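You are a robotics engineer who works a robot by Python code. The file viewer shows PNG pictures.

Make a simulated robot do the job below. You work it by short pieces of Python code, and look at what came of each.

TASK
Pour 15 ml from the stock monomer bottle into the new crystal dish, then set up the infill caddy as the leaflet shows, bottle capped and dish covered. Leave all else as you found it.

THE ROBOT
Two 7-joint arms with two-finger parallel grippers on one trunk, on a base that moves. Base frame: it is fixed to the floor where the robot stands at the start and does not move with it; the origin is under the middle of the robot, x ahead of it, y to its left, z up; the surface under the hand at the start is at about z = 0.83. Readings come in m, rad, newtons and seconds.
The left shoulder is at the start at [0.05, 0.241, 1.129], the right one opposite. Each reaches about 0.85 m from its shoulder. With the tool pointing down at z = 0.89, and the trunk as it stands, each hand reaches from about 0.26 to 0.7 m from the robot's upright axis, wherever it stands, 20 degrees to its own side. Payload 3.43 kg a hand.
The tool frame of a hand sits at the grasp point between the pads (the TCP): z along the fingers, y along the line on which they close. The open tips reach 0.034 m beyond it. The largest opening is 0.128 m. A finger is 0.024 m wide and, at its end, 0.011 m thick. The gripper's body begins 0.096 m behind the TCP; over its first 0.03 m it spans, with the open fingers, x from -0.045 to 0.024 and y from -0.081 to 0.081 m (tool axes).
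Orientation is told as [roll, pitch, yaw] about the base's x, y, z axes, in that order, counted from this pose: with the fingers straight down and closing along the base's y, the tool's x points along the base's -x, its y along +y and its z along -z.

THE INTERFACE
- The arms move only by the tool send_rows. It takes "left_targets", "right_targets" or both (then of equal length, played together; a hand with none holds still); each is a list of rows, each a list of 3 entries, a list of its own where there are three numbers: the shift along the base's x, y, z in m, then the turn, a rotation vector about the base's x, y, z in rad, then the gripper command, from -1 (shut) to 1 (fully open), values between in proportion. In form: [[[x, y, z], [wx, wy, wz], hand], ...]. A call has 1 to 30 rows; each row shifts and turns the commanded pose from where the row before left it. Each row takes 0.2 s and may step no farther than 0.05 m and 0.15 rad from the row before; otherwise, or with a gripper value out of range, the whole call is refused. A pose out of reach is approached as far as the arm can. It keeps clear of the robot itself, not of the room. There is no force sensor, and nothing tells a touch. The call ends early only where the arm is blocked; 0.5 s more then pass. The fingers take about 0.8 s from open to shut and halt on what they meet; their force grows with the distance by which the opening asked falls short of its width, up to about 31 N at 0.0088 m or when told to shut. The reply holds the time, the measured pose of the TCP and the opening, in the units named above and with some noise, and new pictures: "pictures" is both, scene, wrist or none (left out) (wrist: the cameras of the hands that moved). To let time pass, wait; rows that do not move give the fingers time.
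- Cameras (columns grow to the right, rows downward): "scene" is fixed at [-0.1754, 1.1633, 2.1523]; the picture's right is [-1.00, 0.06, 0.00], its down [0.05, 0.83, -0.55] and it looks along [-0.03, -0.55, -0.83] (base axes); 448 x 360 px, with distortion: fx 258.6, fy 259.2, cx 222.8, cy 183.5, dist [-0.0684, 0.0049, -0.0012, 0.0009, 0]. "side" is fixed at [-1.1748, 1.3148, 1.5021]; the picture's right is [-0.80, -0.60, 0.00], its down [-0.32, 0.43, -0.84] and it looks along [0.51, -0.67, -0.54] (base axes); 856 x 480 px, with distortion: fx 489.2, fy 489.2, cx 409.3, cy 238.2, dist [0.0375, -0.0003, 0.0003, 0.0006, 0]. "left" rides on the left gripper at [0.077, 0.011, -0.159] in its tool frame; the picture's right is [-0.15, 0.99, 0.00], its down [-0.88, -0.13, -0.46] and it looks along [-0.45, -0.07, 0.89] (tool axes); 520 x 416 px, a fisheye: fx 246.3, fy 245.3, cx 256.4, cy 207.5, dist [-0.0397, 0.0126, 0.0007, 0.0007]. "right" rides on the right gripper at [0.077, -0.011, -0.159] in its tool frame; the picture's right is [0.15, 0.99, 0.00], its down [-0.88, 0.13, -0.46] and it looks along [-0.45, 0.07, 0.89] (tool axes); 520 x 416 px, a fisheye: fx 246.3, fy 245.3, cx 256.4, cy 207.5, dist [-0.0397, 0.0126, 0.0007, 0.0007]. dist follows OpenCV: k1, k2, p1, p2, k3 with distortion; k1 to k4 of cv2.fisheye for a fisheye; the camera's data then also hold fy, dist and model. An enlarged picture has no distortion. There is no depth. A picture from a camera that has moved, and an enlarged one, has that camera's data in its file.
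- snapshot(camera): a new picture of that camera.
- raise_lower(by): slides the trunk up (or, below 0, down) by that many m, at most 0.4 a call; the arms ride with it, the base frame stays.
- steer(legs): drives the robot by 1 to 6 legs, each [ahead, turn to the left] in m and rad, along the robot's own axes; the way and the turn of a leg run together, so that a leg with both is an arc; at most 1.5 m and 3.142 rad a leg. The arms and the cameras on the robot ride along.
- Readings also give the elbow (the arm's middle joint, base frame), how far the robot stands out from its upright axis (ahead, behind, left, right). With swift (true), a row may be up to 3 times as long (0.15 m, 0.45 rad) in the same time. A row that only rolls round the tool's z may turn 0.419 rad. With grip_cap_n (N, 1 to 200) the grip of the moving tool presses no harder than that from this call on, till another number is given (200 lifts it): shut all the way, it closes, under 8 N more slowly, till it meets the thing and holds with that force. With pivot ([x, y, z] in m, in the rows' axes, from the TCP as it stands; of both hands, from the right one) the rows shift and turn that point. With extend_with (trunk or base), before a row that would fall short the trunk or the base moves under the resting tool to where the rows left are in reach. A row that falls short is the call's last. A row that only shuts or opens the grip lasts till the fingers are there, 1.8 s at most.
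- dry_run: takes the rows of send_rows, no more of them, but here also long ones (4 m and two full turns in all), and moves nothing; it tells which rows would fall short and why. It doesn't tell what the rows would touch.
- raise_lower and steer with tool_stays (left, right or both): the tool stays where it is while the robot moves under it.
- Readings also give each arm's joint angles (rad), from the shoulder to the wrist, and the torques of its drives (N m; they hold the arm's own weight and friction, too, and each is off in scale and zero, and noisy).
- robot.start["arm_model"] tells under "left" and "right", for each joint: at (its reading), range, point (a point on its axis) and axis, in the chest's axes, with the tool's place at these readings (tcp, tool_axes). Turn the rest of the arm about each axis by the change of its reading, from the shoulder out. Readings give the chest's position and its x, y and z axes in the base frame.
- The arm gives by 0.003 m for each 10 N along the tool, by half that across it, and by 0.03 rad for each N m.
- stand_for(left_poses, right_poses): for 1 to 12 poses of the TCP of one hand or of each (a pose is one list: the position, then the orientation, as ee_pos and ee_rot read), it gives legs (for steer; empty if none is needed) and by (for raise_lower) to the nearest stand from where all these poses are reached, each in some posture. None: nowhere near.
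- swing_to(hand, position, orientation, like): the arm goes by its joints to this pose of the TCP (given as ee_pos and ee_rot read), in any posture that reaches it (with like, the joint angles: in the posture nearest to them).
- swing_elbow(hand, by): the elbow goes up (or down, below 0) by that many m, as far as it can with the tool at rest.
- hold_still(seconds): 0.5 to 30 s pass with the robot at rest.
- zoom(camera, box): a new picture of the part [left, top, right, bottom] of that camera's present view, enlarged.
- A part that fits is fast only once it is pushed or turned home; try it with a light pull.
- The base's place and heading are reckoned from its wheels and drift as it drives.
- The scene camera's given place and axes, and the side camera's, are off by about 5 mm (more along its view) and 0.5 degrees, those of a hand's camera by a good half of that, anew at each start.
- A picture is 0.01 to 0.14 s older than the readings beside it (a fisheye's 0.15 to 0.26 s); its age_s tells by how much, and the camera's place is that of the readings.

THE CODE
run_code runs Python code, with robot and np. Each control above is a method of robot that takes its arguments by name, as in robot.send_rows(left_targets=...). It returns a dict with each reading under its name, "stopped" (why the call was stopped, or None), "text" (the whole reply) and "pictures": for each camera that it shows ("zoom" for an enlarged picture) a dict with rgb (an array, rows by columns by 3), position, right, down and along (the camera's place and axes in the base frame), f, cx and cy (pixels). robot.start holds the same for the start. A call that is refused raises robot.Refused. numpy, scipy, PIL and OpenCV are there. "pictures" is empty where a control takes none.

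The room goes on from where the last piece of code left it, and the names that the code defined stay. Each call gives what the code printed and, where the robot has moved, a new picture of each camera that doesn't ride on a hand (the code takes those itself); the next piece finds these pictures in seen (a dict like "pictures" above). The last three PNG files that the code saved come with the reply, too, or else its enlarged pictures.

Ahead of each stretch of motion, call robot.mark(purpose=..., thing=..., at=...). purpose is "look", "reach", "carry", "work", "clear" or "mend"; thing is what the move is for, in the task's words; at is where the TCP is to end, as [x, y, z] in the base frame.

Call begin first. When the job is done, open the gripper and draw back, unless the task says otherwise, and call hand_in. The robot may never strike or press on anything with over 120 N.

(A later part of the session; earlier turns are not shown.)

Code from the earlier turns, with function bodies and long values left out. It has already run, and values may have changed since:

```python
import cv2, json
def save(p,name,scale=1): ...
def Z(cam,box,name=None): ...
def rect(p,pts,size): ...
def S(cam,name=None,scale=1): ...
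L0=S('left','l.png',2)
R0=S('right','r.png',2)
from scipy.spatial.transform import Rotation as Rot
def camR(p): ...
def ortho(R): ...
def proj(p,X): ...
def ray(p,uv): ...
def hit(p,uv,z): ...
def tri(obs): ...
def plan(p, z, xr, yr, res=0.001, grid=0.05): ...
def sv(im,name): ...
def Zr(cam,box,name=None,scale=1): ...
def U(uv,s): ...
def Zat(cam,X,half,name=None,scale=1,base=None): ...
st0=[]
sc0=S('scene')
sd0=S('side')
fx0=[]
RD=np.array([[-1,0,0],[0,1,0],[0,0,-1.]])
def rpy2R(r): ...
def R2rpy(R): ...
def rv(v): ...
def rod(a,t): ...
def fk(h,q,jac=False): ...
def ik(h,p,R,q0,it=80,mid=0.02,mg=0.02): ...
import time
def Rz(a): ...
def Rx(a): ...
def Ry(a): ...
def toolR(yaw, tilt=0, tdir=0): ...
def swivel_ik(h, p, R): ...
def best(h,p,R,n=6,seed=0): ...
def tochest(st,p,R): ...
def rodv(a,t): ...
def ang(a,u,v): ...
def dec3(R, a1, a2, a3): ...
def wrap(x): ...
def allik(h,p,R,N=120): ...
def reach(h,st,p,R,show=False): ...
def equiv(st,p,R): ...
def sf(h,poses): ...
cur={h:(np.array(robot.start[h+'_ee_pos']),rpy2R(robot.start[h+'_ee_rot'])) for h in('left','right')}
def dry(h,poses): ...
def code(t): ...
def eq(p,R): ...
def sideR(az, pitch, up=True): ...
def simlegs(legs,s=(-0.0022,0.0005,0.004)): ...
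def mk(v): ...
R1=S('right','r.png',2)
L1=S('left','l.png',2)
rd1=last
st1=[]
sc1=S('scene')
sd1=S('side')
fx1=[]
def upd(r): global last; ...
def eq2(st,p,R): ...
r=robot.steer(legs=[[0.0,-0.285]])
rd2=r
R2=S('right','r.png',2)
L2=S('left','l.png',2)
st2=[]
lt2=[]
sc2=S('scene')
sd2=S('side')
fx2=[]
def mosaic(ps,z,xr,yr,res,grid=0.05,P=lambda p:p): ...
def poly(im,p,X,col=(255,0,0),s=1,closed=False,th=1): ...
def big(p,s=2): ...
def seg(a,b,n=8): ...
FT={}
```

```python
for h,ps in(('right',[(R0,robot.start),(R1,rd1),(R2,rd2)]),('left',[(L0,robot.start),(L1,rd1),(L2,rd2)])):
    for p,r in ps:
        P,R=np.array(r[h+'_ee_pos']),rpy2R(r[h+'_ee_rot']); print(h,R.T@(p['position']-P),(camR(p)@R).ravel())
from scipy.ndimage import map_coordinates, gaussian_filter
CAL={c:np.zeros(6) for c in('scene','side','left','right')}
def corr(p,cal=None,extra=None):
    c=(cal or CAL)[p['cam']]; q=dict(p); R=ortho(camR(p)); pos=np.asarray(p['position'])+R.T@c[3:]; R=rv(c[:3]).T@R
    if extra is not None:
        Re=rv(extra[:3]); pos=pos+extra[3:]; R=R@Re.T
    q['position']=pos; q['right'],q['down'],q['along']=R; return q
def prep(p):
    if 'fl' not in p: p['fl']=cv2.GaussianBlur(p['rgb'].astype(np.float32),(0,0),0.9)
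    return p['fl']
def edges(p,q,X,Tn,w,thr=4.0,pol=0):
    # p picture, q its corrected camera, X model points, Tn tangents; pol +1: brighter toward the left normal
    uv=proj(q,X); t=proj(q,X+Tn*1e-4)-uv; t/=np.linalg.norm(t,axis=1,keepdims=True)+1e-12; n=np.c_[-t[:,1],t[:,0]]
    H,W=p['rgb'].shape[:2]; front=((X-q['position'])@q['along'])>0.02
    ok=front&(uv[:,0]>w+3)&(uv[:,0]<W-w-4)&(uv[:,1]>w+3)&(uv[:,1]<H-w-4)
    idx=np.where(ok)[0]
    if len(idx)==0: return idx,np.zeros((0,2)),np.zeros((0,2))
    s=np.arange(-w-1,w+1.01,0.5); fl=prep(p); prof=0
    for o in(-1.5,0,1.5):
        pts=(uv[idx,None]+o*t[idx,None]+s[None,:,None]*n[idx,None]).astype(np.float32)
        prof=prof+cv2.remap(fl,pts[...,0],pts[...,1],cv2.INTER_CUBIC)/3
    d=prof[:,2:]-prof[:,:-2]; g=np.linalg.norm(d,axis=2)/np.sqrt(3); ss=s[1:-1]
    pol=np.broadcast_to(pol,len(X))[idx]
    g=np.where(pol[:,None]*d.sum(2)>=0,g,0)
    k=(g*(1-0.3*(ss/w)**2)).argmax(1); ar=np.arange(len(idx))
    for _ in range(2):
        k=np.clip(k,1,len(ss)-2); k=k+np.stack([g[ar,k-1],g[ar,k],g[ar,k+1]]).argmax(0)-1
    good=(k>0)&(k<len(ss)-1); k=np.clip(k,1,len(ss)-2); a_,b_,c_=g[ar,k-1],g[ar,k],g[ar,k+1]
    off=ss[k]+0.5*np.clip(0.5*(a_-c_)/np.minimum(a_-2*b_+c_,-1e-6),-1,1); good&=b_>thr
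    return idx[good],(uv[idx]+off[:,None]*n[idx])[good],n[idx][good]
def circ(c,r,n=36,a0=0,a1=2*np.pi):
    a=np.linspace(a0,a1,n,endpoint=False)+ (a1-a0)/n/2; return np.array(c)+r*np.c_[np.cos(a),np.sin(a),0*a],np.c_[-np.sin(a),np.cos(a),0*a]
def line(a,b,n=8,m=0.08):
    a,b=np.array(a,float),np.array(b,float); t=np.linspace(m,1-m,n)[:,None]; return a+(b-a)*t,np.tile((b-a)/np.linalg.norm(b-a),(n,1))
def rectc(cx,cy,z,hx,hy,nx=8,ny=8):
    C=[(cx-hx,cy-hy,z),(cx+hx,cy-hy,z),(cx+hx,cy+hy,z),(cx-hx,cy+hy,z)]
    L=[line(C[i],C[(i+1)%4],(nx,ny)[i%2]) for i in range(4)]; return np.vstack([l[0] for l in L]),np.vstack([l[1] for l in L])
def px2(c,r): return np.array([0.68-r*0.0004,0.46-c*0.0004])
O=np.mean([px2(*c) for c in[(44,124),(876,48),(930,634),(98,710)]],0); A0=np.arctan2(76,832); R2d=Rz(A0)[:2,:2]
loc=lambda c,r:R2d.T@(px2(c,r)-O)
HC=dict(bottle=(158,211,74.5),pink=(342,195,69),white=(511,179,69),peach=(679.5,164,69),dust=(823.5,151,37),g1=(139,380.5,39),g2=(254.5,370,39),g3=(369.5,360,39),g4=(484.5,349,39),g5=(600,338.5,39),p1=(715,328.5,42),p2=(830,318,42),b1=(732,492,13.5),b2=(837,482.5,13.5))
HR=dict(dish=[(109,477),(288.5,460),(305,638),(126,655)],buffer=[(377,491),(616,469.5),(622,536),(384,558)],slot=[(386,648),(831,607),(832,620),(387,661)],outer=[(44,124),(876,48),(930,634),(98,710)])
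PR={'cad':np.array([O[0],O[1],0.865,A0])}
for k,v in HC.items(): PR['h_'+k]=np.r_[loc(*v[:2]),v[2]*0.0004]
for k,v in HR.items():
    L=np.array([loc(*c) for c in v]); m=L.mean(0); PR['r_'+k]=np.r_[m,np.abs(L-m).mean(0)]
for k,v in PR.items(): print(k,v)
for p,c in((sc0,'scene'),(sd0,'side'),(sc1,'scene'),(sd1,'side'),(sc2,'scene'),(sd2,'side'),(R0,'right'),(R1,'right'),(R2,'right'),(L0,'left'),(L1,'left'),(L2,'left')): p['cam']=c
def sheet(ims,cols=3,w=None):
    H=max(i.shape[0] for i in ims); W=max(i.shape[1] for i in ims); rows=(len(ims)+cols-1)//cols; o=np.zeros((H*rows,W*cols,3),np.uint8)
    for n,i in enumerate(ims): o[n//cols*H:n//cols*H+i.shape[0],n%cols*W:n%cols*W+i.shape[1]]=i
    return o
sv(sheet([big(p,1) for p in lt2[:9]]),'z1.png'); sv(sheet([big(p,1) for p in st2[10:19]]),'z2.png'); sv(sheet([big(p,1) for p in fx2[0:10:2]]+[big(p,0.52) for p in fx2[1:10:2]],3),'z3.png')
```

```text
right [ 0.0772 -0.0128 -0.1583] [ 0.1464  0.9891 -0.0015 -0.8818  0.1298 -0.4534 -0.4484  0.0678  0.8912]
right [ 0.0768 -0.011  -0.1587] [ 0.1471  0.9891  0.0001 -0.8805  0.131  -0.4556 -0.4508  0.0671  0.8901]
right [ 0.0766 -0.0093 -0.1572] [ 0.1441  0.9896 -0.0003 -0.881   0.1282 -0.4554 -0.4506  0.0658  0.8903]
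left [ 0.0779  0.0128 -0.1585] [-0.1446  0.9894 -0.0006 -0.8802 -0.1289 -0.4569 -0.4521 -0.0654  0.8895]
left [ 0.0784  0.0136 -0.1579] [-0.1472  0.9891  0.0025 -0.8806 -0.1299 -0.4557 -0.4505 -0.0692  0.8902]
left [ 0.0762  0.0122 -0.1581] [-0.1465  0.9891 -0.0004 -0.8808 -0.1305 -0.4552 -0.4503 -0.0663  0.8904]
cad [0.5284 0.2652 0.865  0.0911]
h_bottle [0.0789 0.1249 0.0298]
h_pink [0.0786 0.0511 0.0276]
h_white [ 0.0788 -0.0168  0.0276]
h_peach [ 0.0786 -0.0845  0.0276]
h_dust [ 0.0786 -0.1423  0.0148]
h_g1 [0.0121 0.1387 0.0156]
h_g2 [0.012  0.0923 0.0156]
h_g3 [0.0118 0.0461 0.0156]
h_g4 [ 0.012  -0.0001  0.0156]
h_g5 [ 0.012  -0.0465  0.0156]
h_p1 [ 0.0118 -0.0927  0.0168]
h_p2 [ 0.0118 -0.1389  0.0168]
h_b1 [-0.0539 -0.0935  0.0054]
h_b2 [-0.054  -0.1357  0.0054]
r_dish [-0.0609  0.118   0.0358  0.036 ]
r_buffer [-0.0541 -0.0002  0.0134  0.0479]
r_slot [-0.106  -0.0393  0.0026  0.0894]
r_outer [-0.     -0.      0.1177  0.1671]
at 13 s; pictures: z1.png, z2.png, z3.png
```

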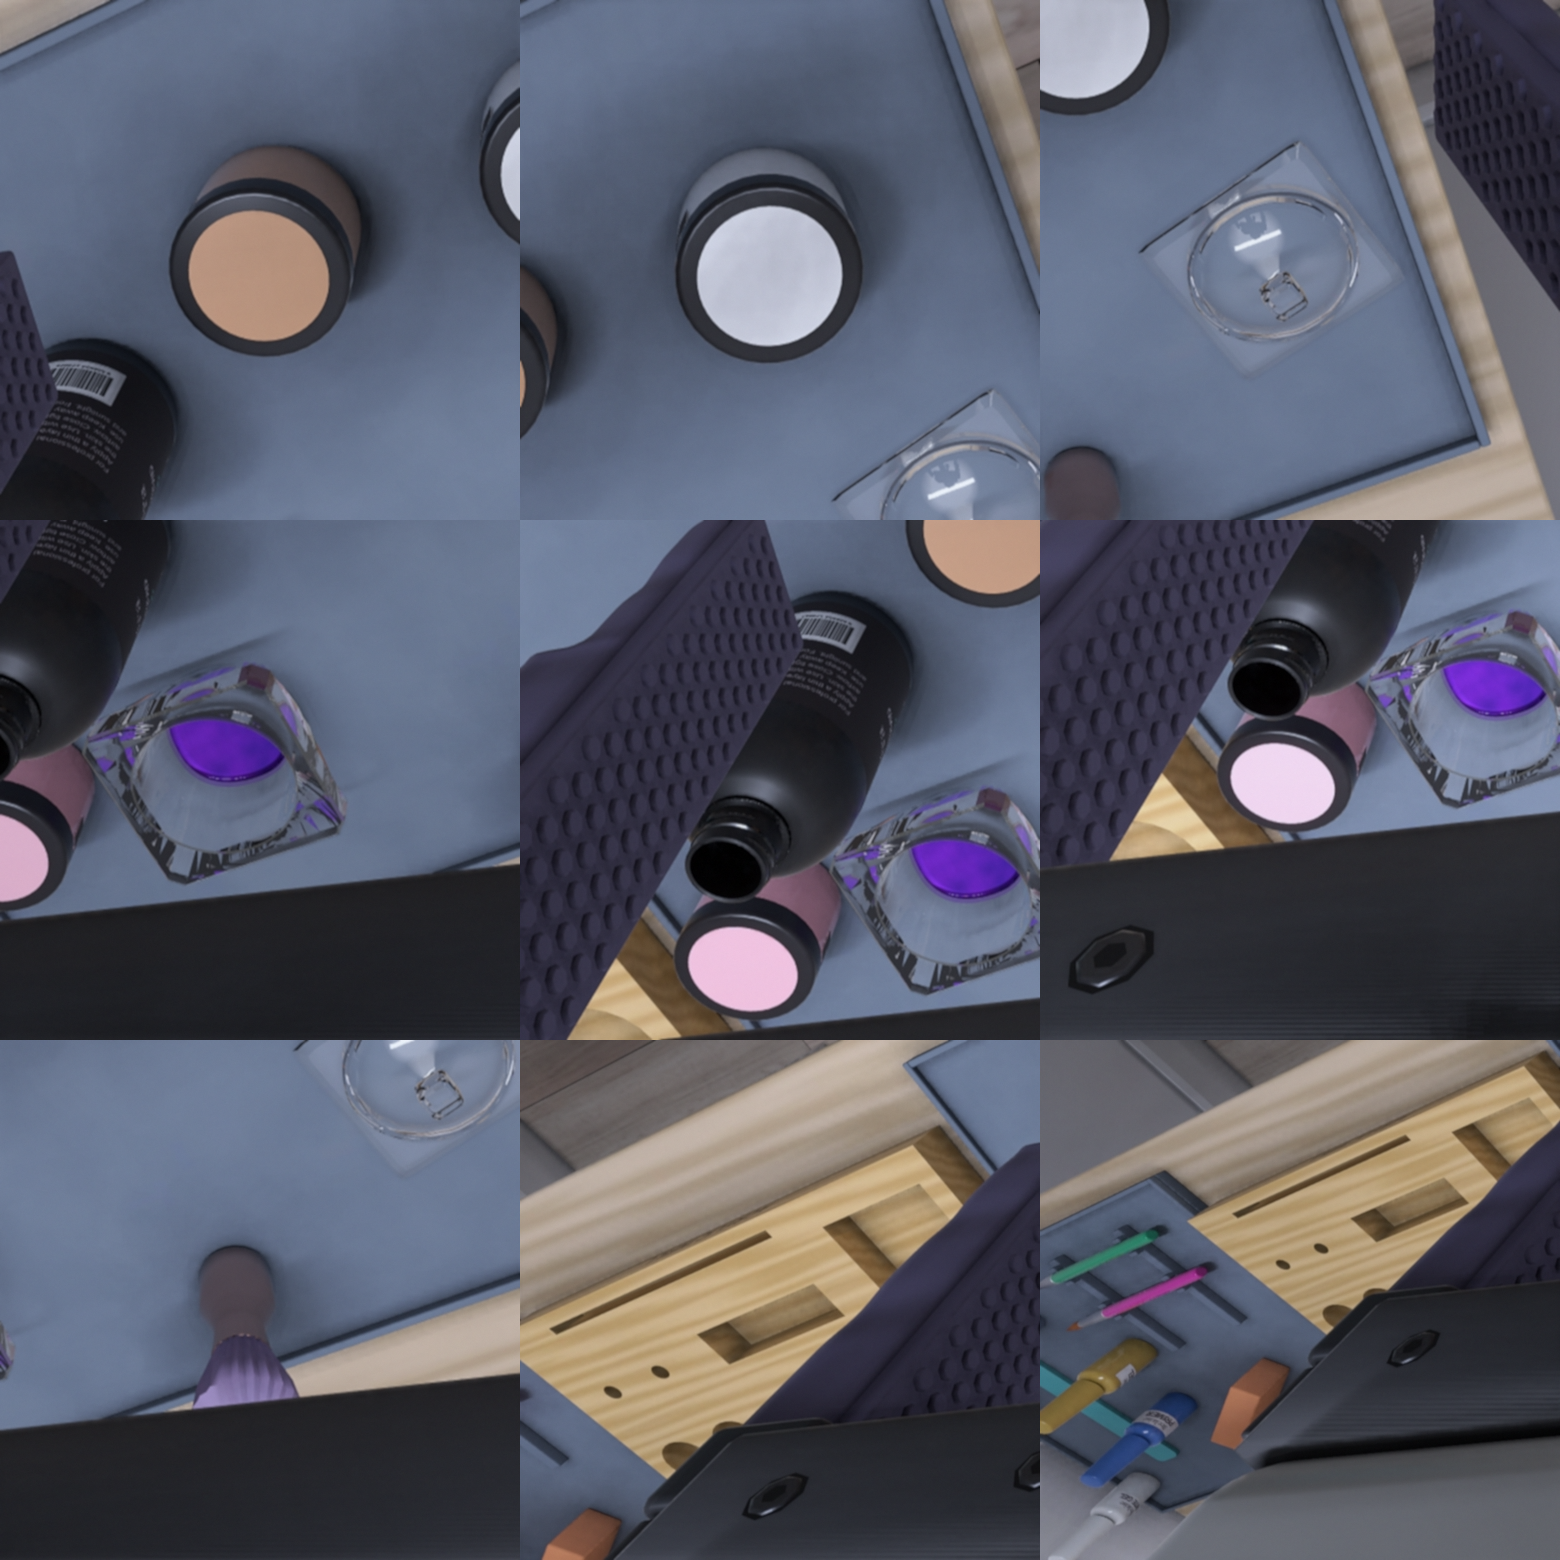

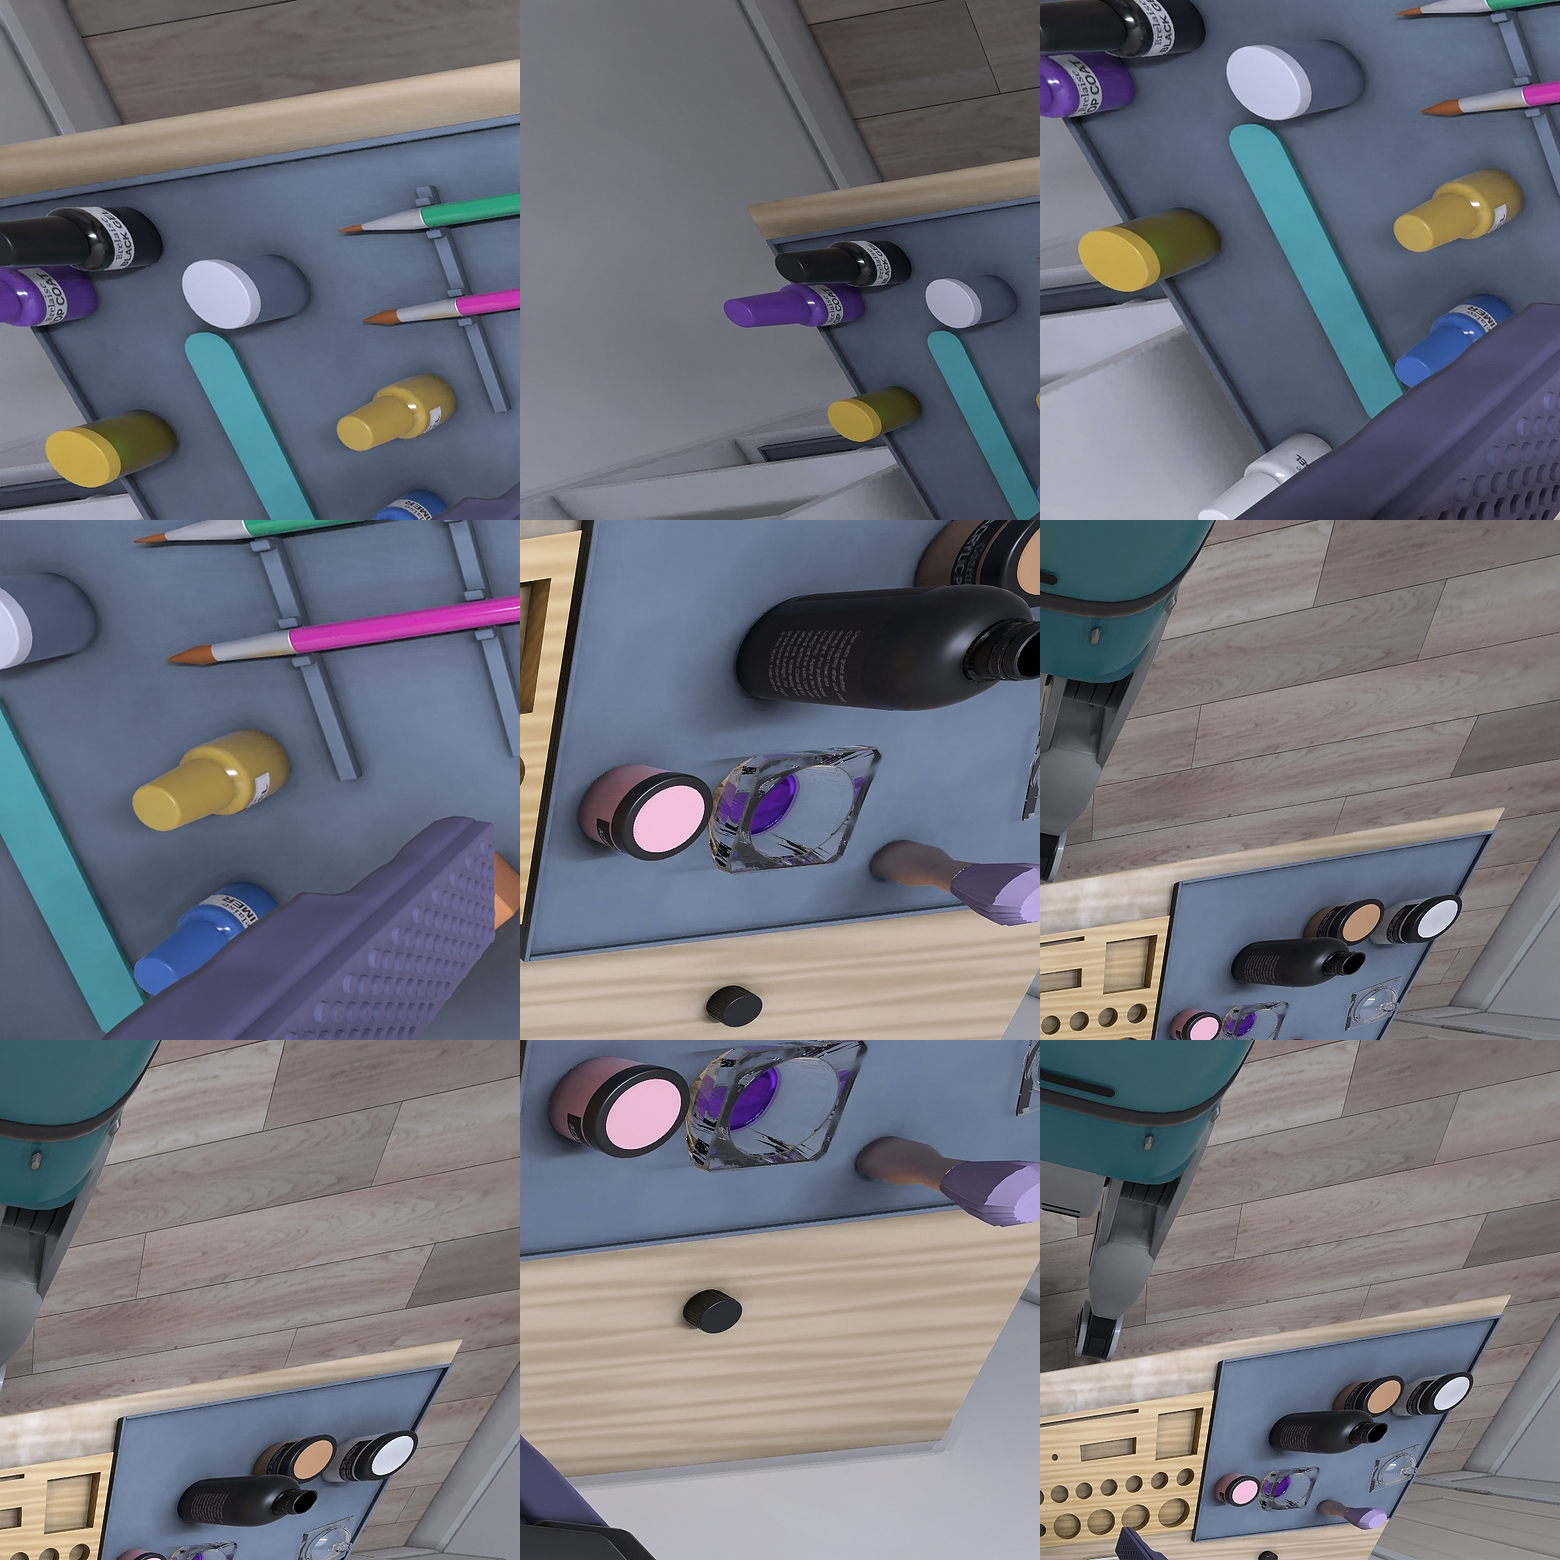

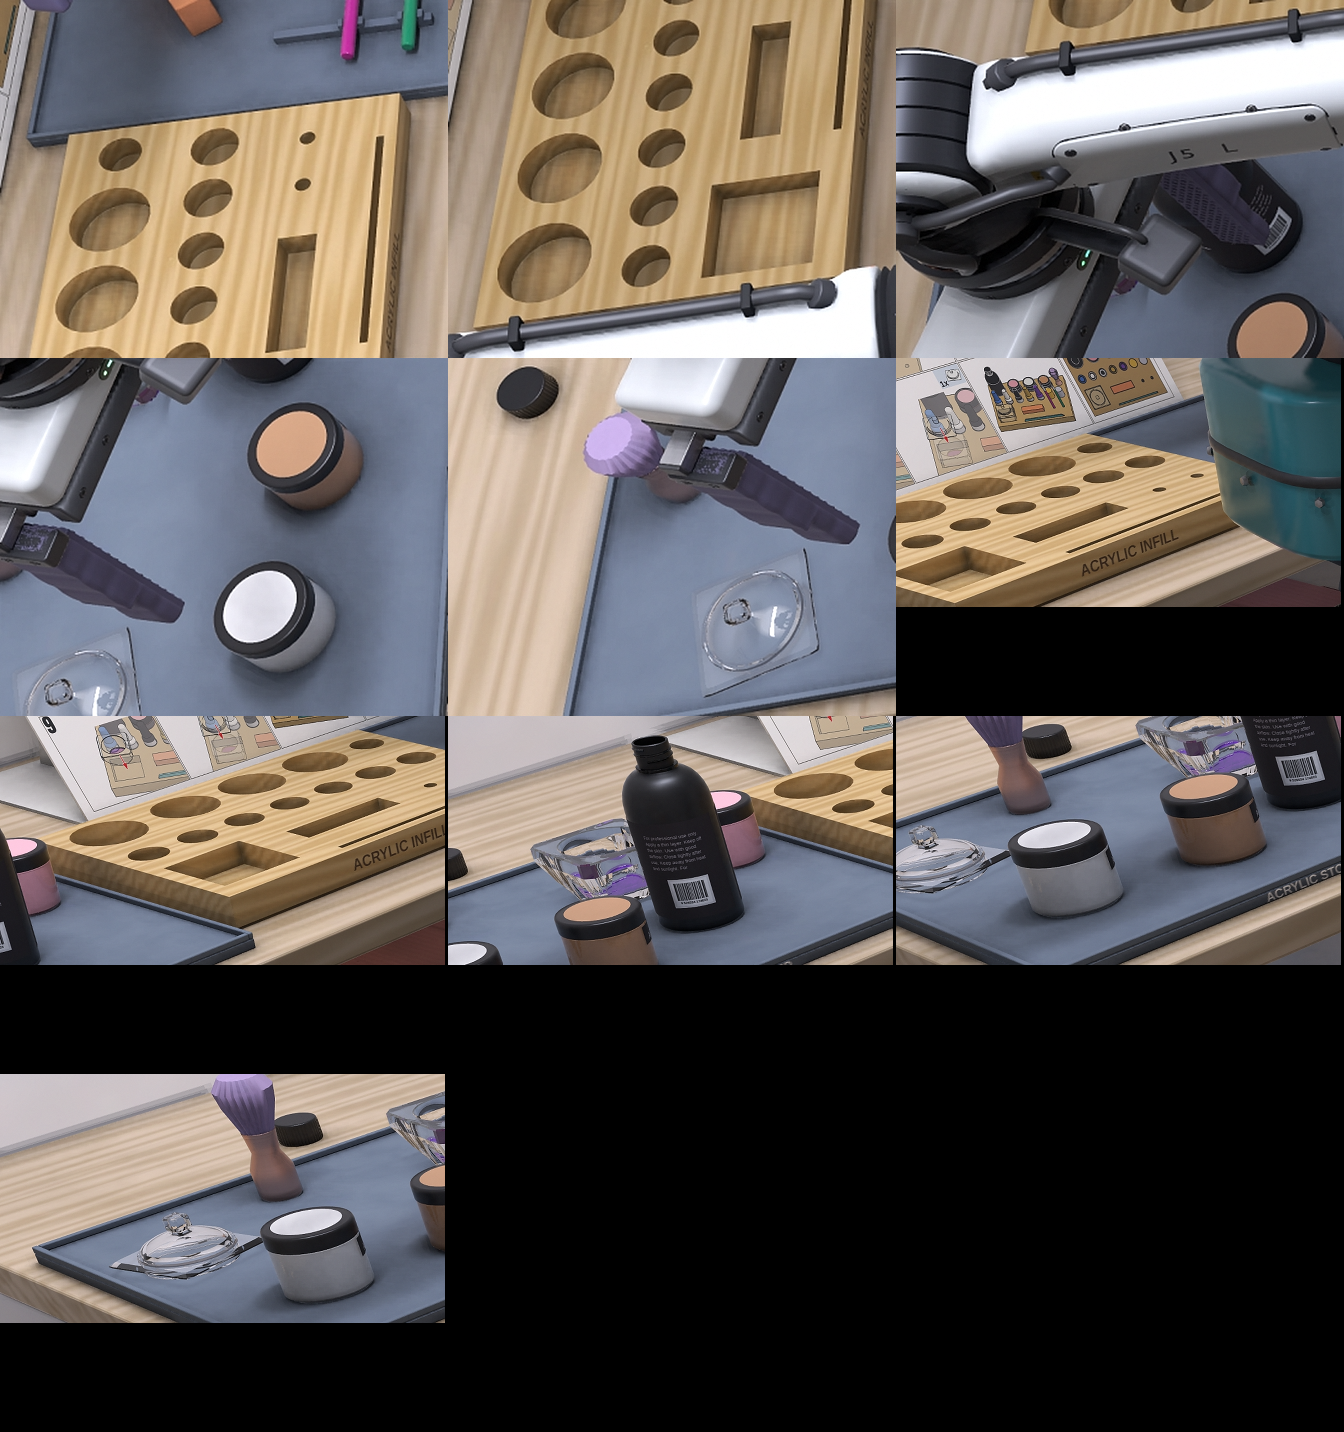

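```python
for h,ps in(('right',[(R0,robot.start),(R1,rd1),(R2,rd2)]),('left',[(L0,robot.start),(L1,rd1),(L2,rd2)])):
    for p,r in ps:
        C=np.array(r['chest position']); Rb=ortho(np.array(r['chest axes']).T)
        P,R=np.array(r[h+'_ee_pos']),rpy2R(r[h+'_ee_rot']); pf,Rf,_=fk(h,r[h+'_joint angles'])
        print(h,'cam',Rb.T@(p['position']-C),camR(p)[2]@Rb,camR(p)[0]@Rb,'tcp',Rb.T@(P-C),Rot.from_matrix(Rb.T@R@RD.T).as_rotvec(),'fk',pf)
print(rd2['left_ee_rot'],rd2['left_joint angles'])
```

```text
right cam [0.3625 0.0222 0.1354] [ 0.4492  0.0682 -0.8908] [-0.1474  0.989   0.0014] tcp [ 0.4398  0.0351 -0.0228] [ 0.    -0.001  0.001] fk [ 0.4393  0.0339 -0.0217]
right cam [0.3632 0.0233 0.136 ] [ 0.4499  0.0661 -0.8906] [-0.1468  0.9891 -0.0009] tcp [ 0.4398  0.034  -0.0228] [-0.001   0.001  -0.0003] fk [ 0.4393  0.0337 -0.0224]
right cam [0.3623 0.0228 0.1351] [ 0.4507  0.0663 -0.8902] [-0.1437  0.9897  0.0011] tcp [ 0.4389  0.0322 -0.0221] [ 0.0008 -0.0001 -0.0004] fk [ 0.4396  0.0342 -0.0225]
left cam [0.0934 0.616  0.1059] [ 0.4511 -0.0659 -0.89  ] [0.1456 0.9893 0.0005] tcp [ 0.1711  0.6031 -0.0527] [ 0.     0.001 -0.001] fk [ 0.1701  0.6027 -0.0515]
left cam [0.0928 0.6147 0.1048] [ 0.4505 -0.0671 -0.8903] [ 0.1465  0.9892 -0.0005] tcp [ 0.1712  0.6014 -0.0531] [0.002  0.     0.0007] fk [ 0.1703  0.6029 -0.0519]
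left cam [0.0933 0.6145 0.1055] [ 0.4502 -0.0671 -0.8904] [0.1479 0.9889 0.0002] tcp [ 0.1696  0.6022 -0.0526] [-0.0002 -0.0001 -0.0014] fk [ 0.1708  0.6026 -0.0523]
[0.0, 0.0, -0.189] [0.918, 2.309, -0.813, 1.744, 2.033, -1.717, -0.367]
at 13 s; pictures: none, as the robot has not moved
```

```python
def tag(ps,view,stand):
    for p in ps: p['view']=view; p['stand']=stand
tag(st0+[R0],'R0',0); tag(st1+[R1],'R1',1); tag(st2+[R2,FT['right',1],FT['right',-1]],'R2',2); tag(lt2+[L2,FT['left',1],FT['left',-1]],'L2',2)
tag(fx0+fx1+fx2+[sc0,sd0,sc1,sd1,sc2,sd2],None,None)
def caddy_curves(P):
    Xs=[];Ts=[];names=[]
    for k in HC:
        v=P['h_'+k]; X,Tn=circ((v[0],v[1],0),v[2],int(np.clip(v[2]*1100,10,30))); Xs.append(X); Ts.append(Tn); names+=[k]*len(X)
    for k,(nx,ny) in dict(dish=(6,6),buffer=(3,8),slot=(1,12),outer=(14,20)).items():
        v=P['r_'+k]; X,Tn=rectc(v[0],v[1],0,v[2],v[3],nx,ny); Xs.append(X); Ts.append(Tn); names+=[k]*len(X)
    c=P['cad']; R=Rz(c[3]); return np.vstack(Xs)@R.T+c[:3],np.vstack(Ts)@R.T,np.array(names)
def world_curves(P):
    X,Tn,names=caddy_curves(P); Xs=[X];Ts=[Tn]; names=list(names)
    for k in('pink','white','peach'):
        x,t=circ((*P['j_'+k],P['jar'][0]),P['jar'][1],40); Xs.append(x); Ts.append(t); names+=['j_'+k]*40
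    return np.vstack(Xs),np.vstack(Ts),np.array(names)
ch=lambda p,uv:(p,np.array(uv,float))
for k,o in dict(peach=[ch(lt2[0],(259,275)),ch(st2[15],(1352-1040,921-520))],white=[ch(lt2[1],(249,276)),ch(st2[15],(1439-1040,918-520))],pink=[ch(lt2[5],(243,264)),ch(st2[14],(149,298))]).items():
    X,e=tri(o); print(k,X,e); PR['j_'+k]=X[:2]
PR['jar']=np.array([0.877,0.0203])
X,Tn,names=world_curves(PR)
def overlay(p,X,s=1,q=None,col=(255,0,0),im=None):
    im=big(p,s) if im is None else im; uv=(proj(q or corr(p),X)+0.5)*s-0.5
    for u in uv:
        if np.abs(u).max()<5000: cv2.circle(im,tuple(np.round(u*16).astype(int)),16,col,-1,cv2.LINE_AA,4)
    return im
sv(sheet([overlay(p,X) for p in (fx0[6],fx0[8],fx0[10],fx0[12],lt2[7],lt2[5],st0[10],st0[12],lt2[0])]),'z1.png')
sv(sheet([overlay(p,X) for p in (fx0[7],fx0[9],fx0[11],fx0[13])],2),'z2.png')
```

```text
peach [0.4162 0.6662 0.8773] [0.001754777469625388, 0.0017547774696253806]
white [0.4162 0.7682 0.8866] [0.000532434198480721, 0.0005324341984807099]
pink [0.5532 0.5053 0.8858] [0.0007134443167255373, 0.0007134443167253737]
at 13 s; pictures: z1.png, z2.png
```

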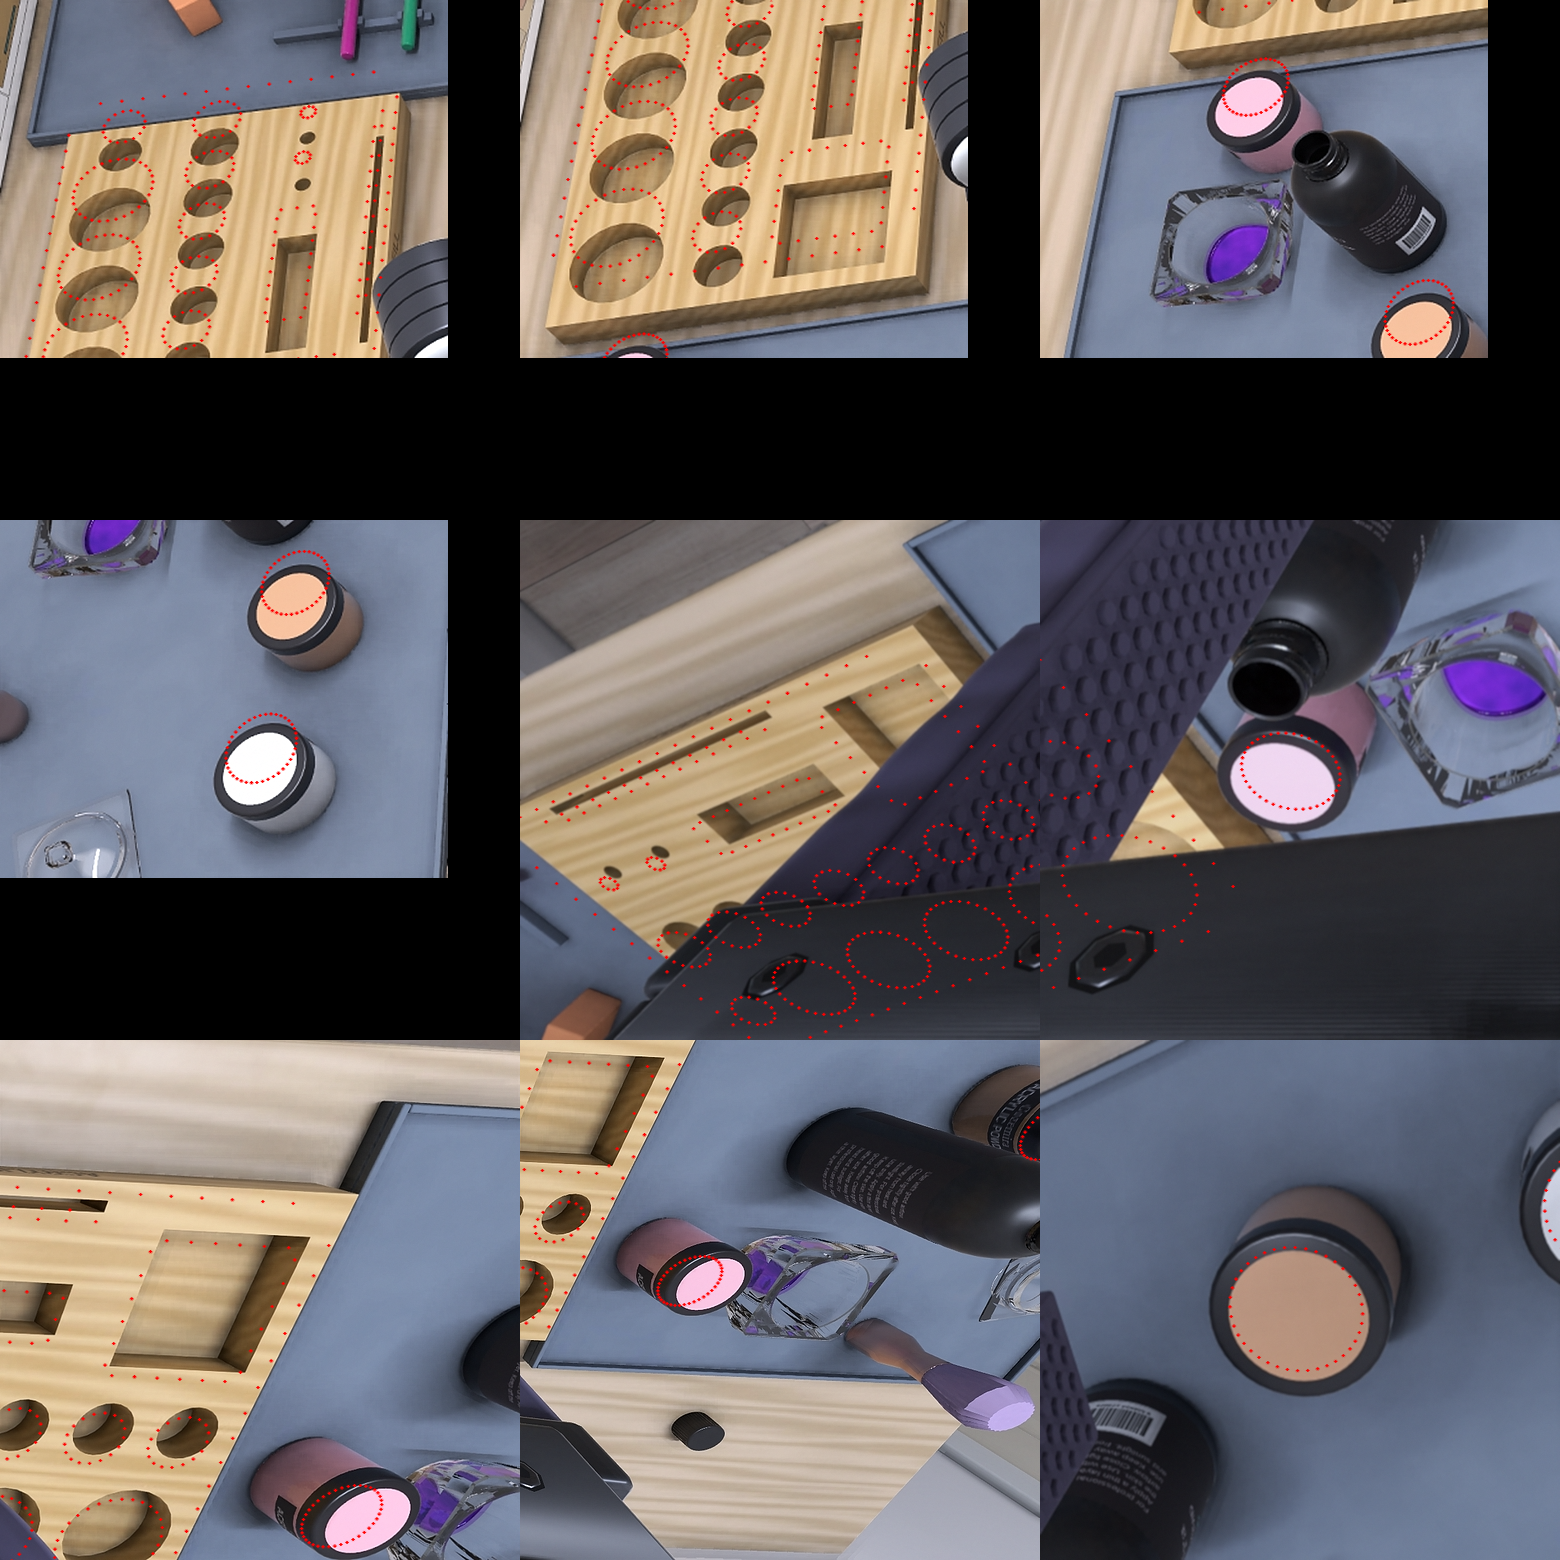

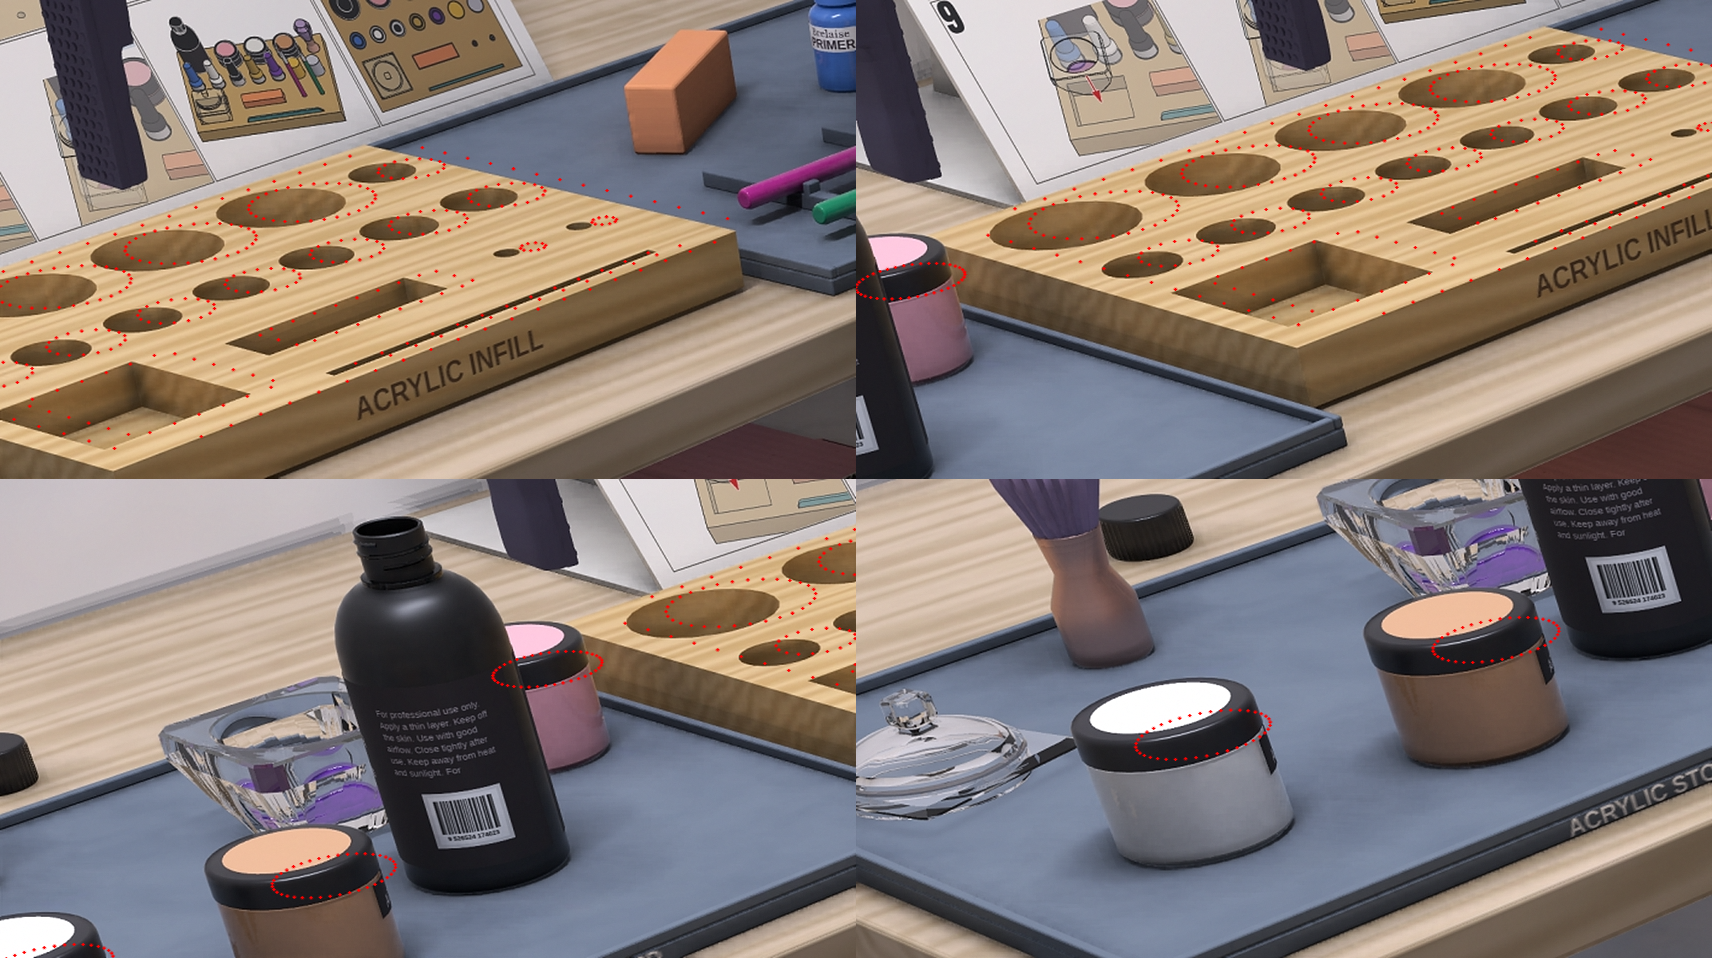

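```python
def hole(k,P=None):
    P=P or PR; v=P['h_'+k] if 'h_'+k in P else P['r_'+k]; c=P['cad']; return Rz(c[3])@[v[0],v[1],0]+c[:3]
def named(k,P):
    if k.startswith('j_'): return np.r_[P[k],P['jar'][0]]
    return hole(k,P)
PTS=[(fx0[6],'b2',(307.5,137.5)),(fx0[6],'b1',(303,184.5)),(fx0[6],'dust',(120,154.5)),(fx0[8],'bottle',(96,263)),(fx0[8],'g1',(198,266)),(fx0[10],'j_pink',(213,104)),(fx0[12],'j_peach',(293,86)),(fx0[12],'j_white',(261,248)),
(lt2[7],'b2',(93,352)),(lt2[7],'b1',(140,332)),(lt2[5],'j_pink',(243,256)),(lt2[0],'j_peach',(259,275)),(lt2[1],'j_white',(249,276)),
(st0[10],'g1',(187,391)),(st0[10],'g2',(103,389)),(st0[10],'j_pink',(327+40,477)),(st0[12],'j_pink',(191,245)),
(fx0[7],'b2',(578.5,226)),(fx0[7],'b1',(506,253)),(fx0[7],'dust',(382,172)),(fx0[9],'bottle',(210,226)),(fx0[9],'g1',(286,264)),(fx0[13],'j_white',(304,228)),(fx0[13],'j_peach',(592,135)),
(st2[14],'j_pink',(149,298)),(st2[15],'j_peach',(312,401)),(st2[15],'j_white',(399,398))]
for k in('bottle','dust','b2','g1','b1'):
    PTS.append((R2,k,proj(R2,hole(k)))); PTS.append((R1,k,proj(R1,hole(k)+[0.0013,-0.0005,0])))
PR['jar'][0]=0.883
SG={k:np.full(len(v),0.02) for k,v in PR.items()}
SG['r_outer'][:2]=1e-6
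for c in CAL:
    PR['c_'+c]=np.zeros(6); SG['c_'+c]=np.array([0.009]*3+[0.005,0.005,0.01]) if c in('scene','side') else np.array([0.005]*3+[0.003,0.003,0.004])
for s in(0,1): PR['d_%d'%s]=np.zeros(3); SG['d_%d'%s]=np.array([0.01,0.01,0.015])*(1 if s==0 else 0.3)
def addview(v): PR['v_'+v]=np.zeros(6); SG['v_'+v]=np.array([0.001]*3+[0.0005]*3); PM['v_'+v]=np.zeros(6)
PM={k:v.copy() for k,v in PR.items()}
for v in('R0','R1','R2','L2'): addview(v)
PR['fing']=np.array([0.034,0.012,-0.012,0.0]); PM['fing']=PR['fing'].copy(); SG['fing']=np.array([0.0007,0.0004,0.0004,0.0003])
PIV=np.array([0.08,0.2,0])
def camq(p,P=None):
    P=P or PR; q={k:p[k] for k in('f','cx','cy','fy','dist','model','cam') if k in p}
    if 'R_' not in p: p['R_']=ortho(camR(p))
    c=P['c_'+p['cam']]; R=p['R_']; pos=np.asarray(p['position'])+R.T@c[3:]; R=rv(c[:3]).T@R
    v=P.get('v_%s'%p.get('view'))
    if v is not None: pos=pos+v[3:]; R=R@rv(v[:3]).T
    d=P.get('d_%s'%p.get('stand'))
    if d is not None: Re=Rz(d[2]); pos=Re@(pos-PIV)+PIV+[d[0],d[1],0]; R=R@Re.T
    q['position']=pos; q['right'],q['down'],q['along']=R; return q
corr=lambda p:camq(p)
# nominal mount of each hand camera in its tool (mean of the samples)
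def mountR(sg):
    al=np.array([-0.4505,-0.0672*sg,0.8902]); ri=np.array([-0.1465*sg,0.9892,0]); al/=np.linalg.norm(al); ri-=al*(ri@al); ri/=np.linalg.norm(ri); return np.array([ri,np.cross(al,ri),al])
MOUNT={'left':(np.array([0.077,0.0114,-0.1585]),mountR(1)),'right':(np.array([0.077,-0.0114,-0.1585]),mountR(-1))}
def toolq(p,P=None):
    # the picture's camera in its own tool frame
    P=P or PR; q={k:p[k] for k in('f','cx','cy','fy','dist','model','cam') if k in p}; pos,R=MOUNT[p['cam']]; c=P['c_'+p['cam']]
    q['position']=pos+R.T@c[3:]; q['right'],q['down'],q['along']=rv(c[:3]).T@R; return q
def toolpose(p,P=None):
    # tool pose in the world that goes with a picture's corrected camera
    a,b=camq(p,P),toolq(p,P); R=camR(a).T@camR(b); return a['position']-R@b['position'],R
def solve(keys,fun,P=None,loss='cauchy',fs=1.0,nfev=12):
    P=P or PR; x0=np.concatenate([P[k] for k in keys]); pm=np.concatenate([PM[k] for k in keys]); sg=np.concatenate([SG[k] for k in keys]); sl=np.cumsum([0]+[len(P[k]) for k in keys])
    def un(x):
        Q=dict(P); Q.update({k:x[sl[i]:sl[i+1]].copy() for i,k in enumerate(keys)}); return Q
    x=x0.copy()
    for it in range(nfev):
        r=fun(un(x)); J=np.empty((len(r),len(x)))
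        if it<3 or it%3==0:
            for j in range(len(x)):
                y=x.copy(); y[j]+=1e-6; J[:,j]=(fun(un(y))-r)/1e-6
            Jk=J
        w=1/(1+(r/fs)**2) if loss=='cauchy' else np.ones(len(r))
        H=(Jk*w[:,None]).T@Jk+np.diag(1/sg**2); dx=-np.linalg.solve(H,(Jk*w[:,None]).T@r+(x-pm)/sg**2); x=x+dx
        if np.abs(dx).max()<2e-6: break
    P.update(un(x)); sd=np.sqrt(np.diag(np.linalg.inv(H)))
    return fun(P),{k:sd[sl[i]:sl[i+1]] for i,k in enumerate(keys)}
def ptres(P): return np.concatenate([(proj(camq(p,P),named(k,P))-uv)/(0.3 if 'model' in p else 1.5) for p,k,uv in PTS])
r,sd=solve(['cad','jar','j_pink','j_white','j_peach','c_scene','c_side','c_left','c_right','d_0','d_1','v_R0','v_R1','v_R2','v_L2'],ptres,fs=3)
print(np.round(r.reshape(-1,2),1).tolist())
for k in sd: print(k,PR[k],sd[k])
```

```text
[[-0.3, 0.5], [-0.5, -0.1], [0.8, 0.6], [0.8, -0.9], [0.1, -0.7], [-0.6, 1.8], [-0.3, -0.8], [-0.2, 0.1], [0.2, -0.1], [0.5, -0.2], [-0.6, 1.2], [-0.0, -0.1], [-0.1, -0.5], [-0.1, 1.1], [-0.1, -0.5], [0.4, 0.7], [-0.3, -1.8], [-0.8, -0.0], [-0.7, -0.3], [0.2, 1.3], [1.0, -0.8], [0.5, -0.4], [-0.2, 0.1], [0.0, 0.2], [-0.3, -1.2], [5.5, 0.8], [-1.7, 0.3], [0.2, 0.0], [0.1, 0.1], [0.0, 0.2], [-0.1, 0.1], [0.0, -0.1], [0.0, -0.1], [0.2, -0.0], [0.1, 0.1], [0.1, -0.1], [0.0, -0.1]]
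cad [0.5254 0.2717 0.8647 0.0902] [0.0025 0.0023 0.0028 0.0031]
jar [0.8907 0.0203] [0.0028 0.02  ]
j_pink [0.5488 0.5072] [0.0025 0.0023]
j_white [0.4149 0.766 ] [0.0025 0.0023]
j_peach [0.4148 0.6677] [0.0024 0.0022]
c_scene [ 0.001   0.0001  0.0139 -0.0056 -0.0036  0.0148] [0.003  0.0031 0.0037 0.0043 0.0045 0.0048]
c_side [-0.0007  0.0009  0.0054 -0.0019 -0.003   0.0182] [0.0019 0.0024 0.0026 0.0045 0.0041 0.0044]
c_left [-0.0022  0.0042 -0.0029 -0.0036  0.0008 -0.0012] [0.0042 0.0033 0.003  0.0022 0.0024 0.0029]
c_right [ 0.0011  0.      0.0011  0.0061 -0.0025 -0.0008] [0.0038 0.0029 0.0029 0.0023 0.0024 0.0029]
d_0 [ 0.0075 -0.0017  0.0017] [0.0021 0.0035 0.0071]
d_1 [0.0002 0.0014 0.0003] [0.0011 0.0015 0.0023]
v_R0 [ 0. -0. -0.  0. -0.  0.] [0.001  0.001  0.001  0.0005 0.0005 0.0005]
v_R1 [ 0.0001 -0.0001 -0.      0.      0.      0.0001] [0.001  0.001  0.001  0.0005 0.0005 0.0005]
v_R2 [-0.      0.0002  0.     -0.0001  0.0001 -0.0001] [0.001  0.001  0.001  0.0005 0.0005 0.0005]
v_L2 [ 0.0001 -0.0001  0.0002 -0.     -0.0001  0.    ] [0.001  0.001  0.001  0.0005 0.0005 0.0005]
at 13 s; pictures: none, as the robot has not moved
```

```python
def sample(p,uv):
    uv=np.asarray(uv,np.float32).reshape(1,-1,2); return cv2.remap(prep(p),uv[...,0],uv[...,1],cv2.INTER_LINEAR)[0]
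def wedges(p,w,skip=()):
    X,Tn,names=world_curves(PR); q=camq(p)
    i,uv,n=edges(p,q,X,Tn,w,thr=3.0)
    if len(i)==0: return None
    # side of the curve that is the caddy top / the lid disc
    inw=np.cross([0,0,1.],Tn[i]); sgn=np.where((names[i]=='outer')|np.char.startswith(names[i],'j_'),1,-1)
    d=proj(q,X[i]+inw*sgn[:,None]*1e-4)-proj(q,X[i]); s=np.sign((d*n).sum(1))[:,None]
    a_=sample(p,uv+s*n*3); b_=sample(p,uv-s*n*3); isj=np.char.startswith(names[i],'j_')
    wood=(a_[:,0]-a_[:,2]>30)&(a_[:,0]>a_[:,1])&(a_[:,1]>a_[:,2])&(a_.sum(1)>b_.sum(1)+25)&((b_[:,0]>=b_[:,2])|(names[i]=='outer')&(b_.sum(1)>200))
    ok=np.where(isj,(a_.sum(1)>b_.sum(1)+180)&(b_.sum(1)<330),wood)&~np.isin(names[i],list(skip))
    if ok.sum()<5: return None
    return dict(p=p,i=i[ok],uv=uv[ok],n=n[ok])
def finger_curves(P,sg,gap):
    zt,xp,xm,dy=P['fing']; y=sg*(gap/2+dy)
    L=[line((xm,y,zt),(xp,y,zt),8,0.15),line((xm,y,zt),(xm,y,zt-0.035),8,0.1),line((xp,y,zt),(xp,y+sg*0.004,zt),3,0.3)]
    return np.vstack([l[0] for l in L]),np.vstack([l[1] for l in L])
GAP={'left':0.128,'right':0.1279}
def fedges(w):
    out=[]
    for (h,sg),p in FT.items():
        X,Tn=finger_curves(PR,sg,GAP[h]); i,uv,n=edges(p,toolq(p),X,Tn,w,thr=2.0); out.append(dict(p=p,i=i,uv=uv,n=n,h=h,sg=sg))
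    return out
def eres(P):
    X=world_curves(P)[0]; R=[((proj(camq(o['p'],P),X[o['i']])-o['uv'])*o['n']).sum(1)/0.8 for o in EO]
    R+=[((proj(toolq(o['p'],P),finger_curves(P,o['sg'],GAP[o['h']])[0][o['i']])-o['uv'])*o['n']).sum(1)/2.5 for o in FO]
    return np.concatenate(R)
# seed the fingers by hand
FP=[('left',-1,(353,169),(411,356)),('left',1,(934-676,189),(933-676,383)),('right',-1,(417,183),(419,374)),('right',1,(977-676,161),(920-676,343))]
def fpres(P): return np.concatenate([(proj(toolq(FT[h,sg],P),[(P['fing'][1],sg*0.064,P['fing'][0]),(P['fing'][2],sg*0.064,P['fing'][0])])-U([a_,b_],1.3)).ravel()/2 for h,sg,a_,b_ in FP])
r,sd=solve(['cad','jar','j_pink','j_white','j_peach','c_scene','c_side','c_left','c_right','d_0','d_1','v_R0','v_R1','v_R2','v_L2','fing'],lambda P:np.r_[ptres(P),fpres(P)],fs=2)
print(np.round(fpres(PR),1))
ALLP=st0[6:14]+st1+st2+lt2[:9]+fx0[6:16]+fx2[:2]
t0=time.time()
for w in(7,3):
    EO=[o for o in(wedges(p,w) for p in ALLP) if o]; FO=fedges(w+1)
    r,sd=solve(list(PR),eres,nfev=5); print(w,len(r),np.median(np.abs(r)),time.time()-t0)
for k in sd: print(k,PR[k],sd[k])
X=world_curves(PR)[0]
sv(sheet([overlay(p,X) for p in (fx0[6],fx0[8],fx0[12],st2[2],lt2[7],lt2[5],st0[10],st1[12],lt2[0])]),'z1.png')
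ims=[]
for o in FO:
    im=overlay(o['p'],finger_curves(PR,o['sg'],GAP[o['h']])[0],1.3,toolq(o['p']),(255,255,0)); ims.append(im)
sv(sheet(ims,2),'z2.png')
```

```text
[ 0.1  0.1  0.7 -1.  -0.3 -0.1  0.3  0.5  0.1  0.  -0.6  0.4 -0.1 -0.6 -0.1  0.5]
7 6577 0.19532341529638955 3.079338550567627
3 6782 0.1784729493402717 6.586672067642212
cad [0.5325 0.2684 0.8555 0.0916] [0.0006 0.0005 0.0011 0.0009]
h_bottle [0.0801 0.1271 0.0304] [0.0001 0.0002 0.    ]
h_pink [0.0801 0.052  0.0281] [0.0001 0.0001 0.    ]
h_white [ 0.08   -0.017   0.0281] [0.0001 0.     0.    ]
h_peach [ 0.0801 -0.086   0.0281] [0.0001 0.0001 0.    ]
h_dust [ 0.0801 -0.145   0.0152] [0.0001 0.0002 0.    ]
h_g1 [0.012  0.1411 0.016 ] [0.0001 0.0002 0.    ]
h_g2 [0.012  0.0941 0.016 ] [0.     0.0001 0.    ]
h_g3 [0.012  0.0471 0.016 ] [0.     0.0001 0.    ]
h_g4 [0.012 0.    0.016] [0.0001 0.     0.    ]
h_g5 [ 0.012 -0.047  0.016] [0.     0.0001 0.    ]
h_p1 [ 0.012  -0.094   0.0172] [0.0001 0.0001 0.    ]
h_p2 [ 0.012  -0.1411  0.0171] [0.0001 0.0002 0.    ]
h_b1 [-0.055  -0.0951  0.0056] [0.0001 0.0001 0.    ]
h_b2 [-0.0551 -0.1381  0.0056] [0.0001 0.0002 0.    ]
r_dish [-0.062   0.1201  0.0365  0.0366] [0.0001 0.0001 0.0001 0.0001]
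r_buffer [-0.055   0.      0.0138  0.0488] [0.0001 0.     0.     0.0001]
r_slot [-0.108  -0.04    0.0028  0.0911] [0.0001 0.0001 0.     0.0001]
r_outer [0.     0.     0.12   0.1701] [0.     0.     0.0001 0.0002]
j_peach [0.4199 0.6703] [0.0006 0.0005]
j_white [0.4199 0.7694] [0.0006 0.0005]
j_pink [0.5573 0.5075] [0.0006 0.0004]
jar [0.8829 0.021 ] [0.0011 0.    ]
c_scene [ 0.0007  0.0031  0.0099 -0.0064 -0.0046  0.    ] [0.0006 0.0007 0.0009 0.0012 0.0013 0.0018]
c_side [-0.0033  0.0038  0.0035 -0.0006  0.0007  0.0011] [0.0002 0.0008 0.0005 0.0019 0.0012 0.002 ]
c_left [-0.0017  0.001  -0.0049  0.0024  0.0004  0.0045] [0.0012 0.0011 0.001  0.0003 0.0005 0.001 ]
c_right [-0.0025 -0.0016 -0.0004  0.0023  0.0007  0.0023] [0.0008 0.0008 0.0009 0.0002 0.0004 0.001 ]
d_0 [ 0.0029 -0.0031 -0.0047] [0.0008 0.0009 0.0013]
d_1 [-0.001  -0.0003  0.002 ] [0.0007 0.0008 0.0013]
v_R0 [-0.0009 -0.0011 -0.      0.     -0.      0.0001] [0.0006 0.0007 0.001  0.0005 0.0005 0.0003]
v_R1 [ 0.0012  0.0003  0.0001 -0.     -0.     -0.0004] [0.0006 0.0007 0.001  0.0005 0.0005 0.0003]
v_R2 [-0.0005  0.001   0.0002 -0.0002 -0.0001  0.0005] [0.0006 0.0007 0.0009 0.0004 0.0005 0.0003]
v_L2 [-0.0002 -0.      0.0005  0.0001  0.0001 -0.0002] [0.0009 0.001  0.0009 0.0004 0.0005 0.0004]
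fing [ 0.0339  0.0117 -0.0116  0.0002] [0.0007 0.0003 0.0003 0.0003]
at 13 s; pictures: z1.png, z2.png
```

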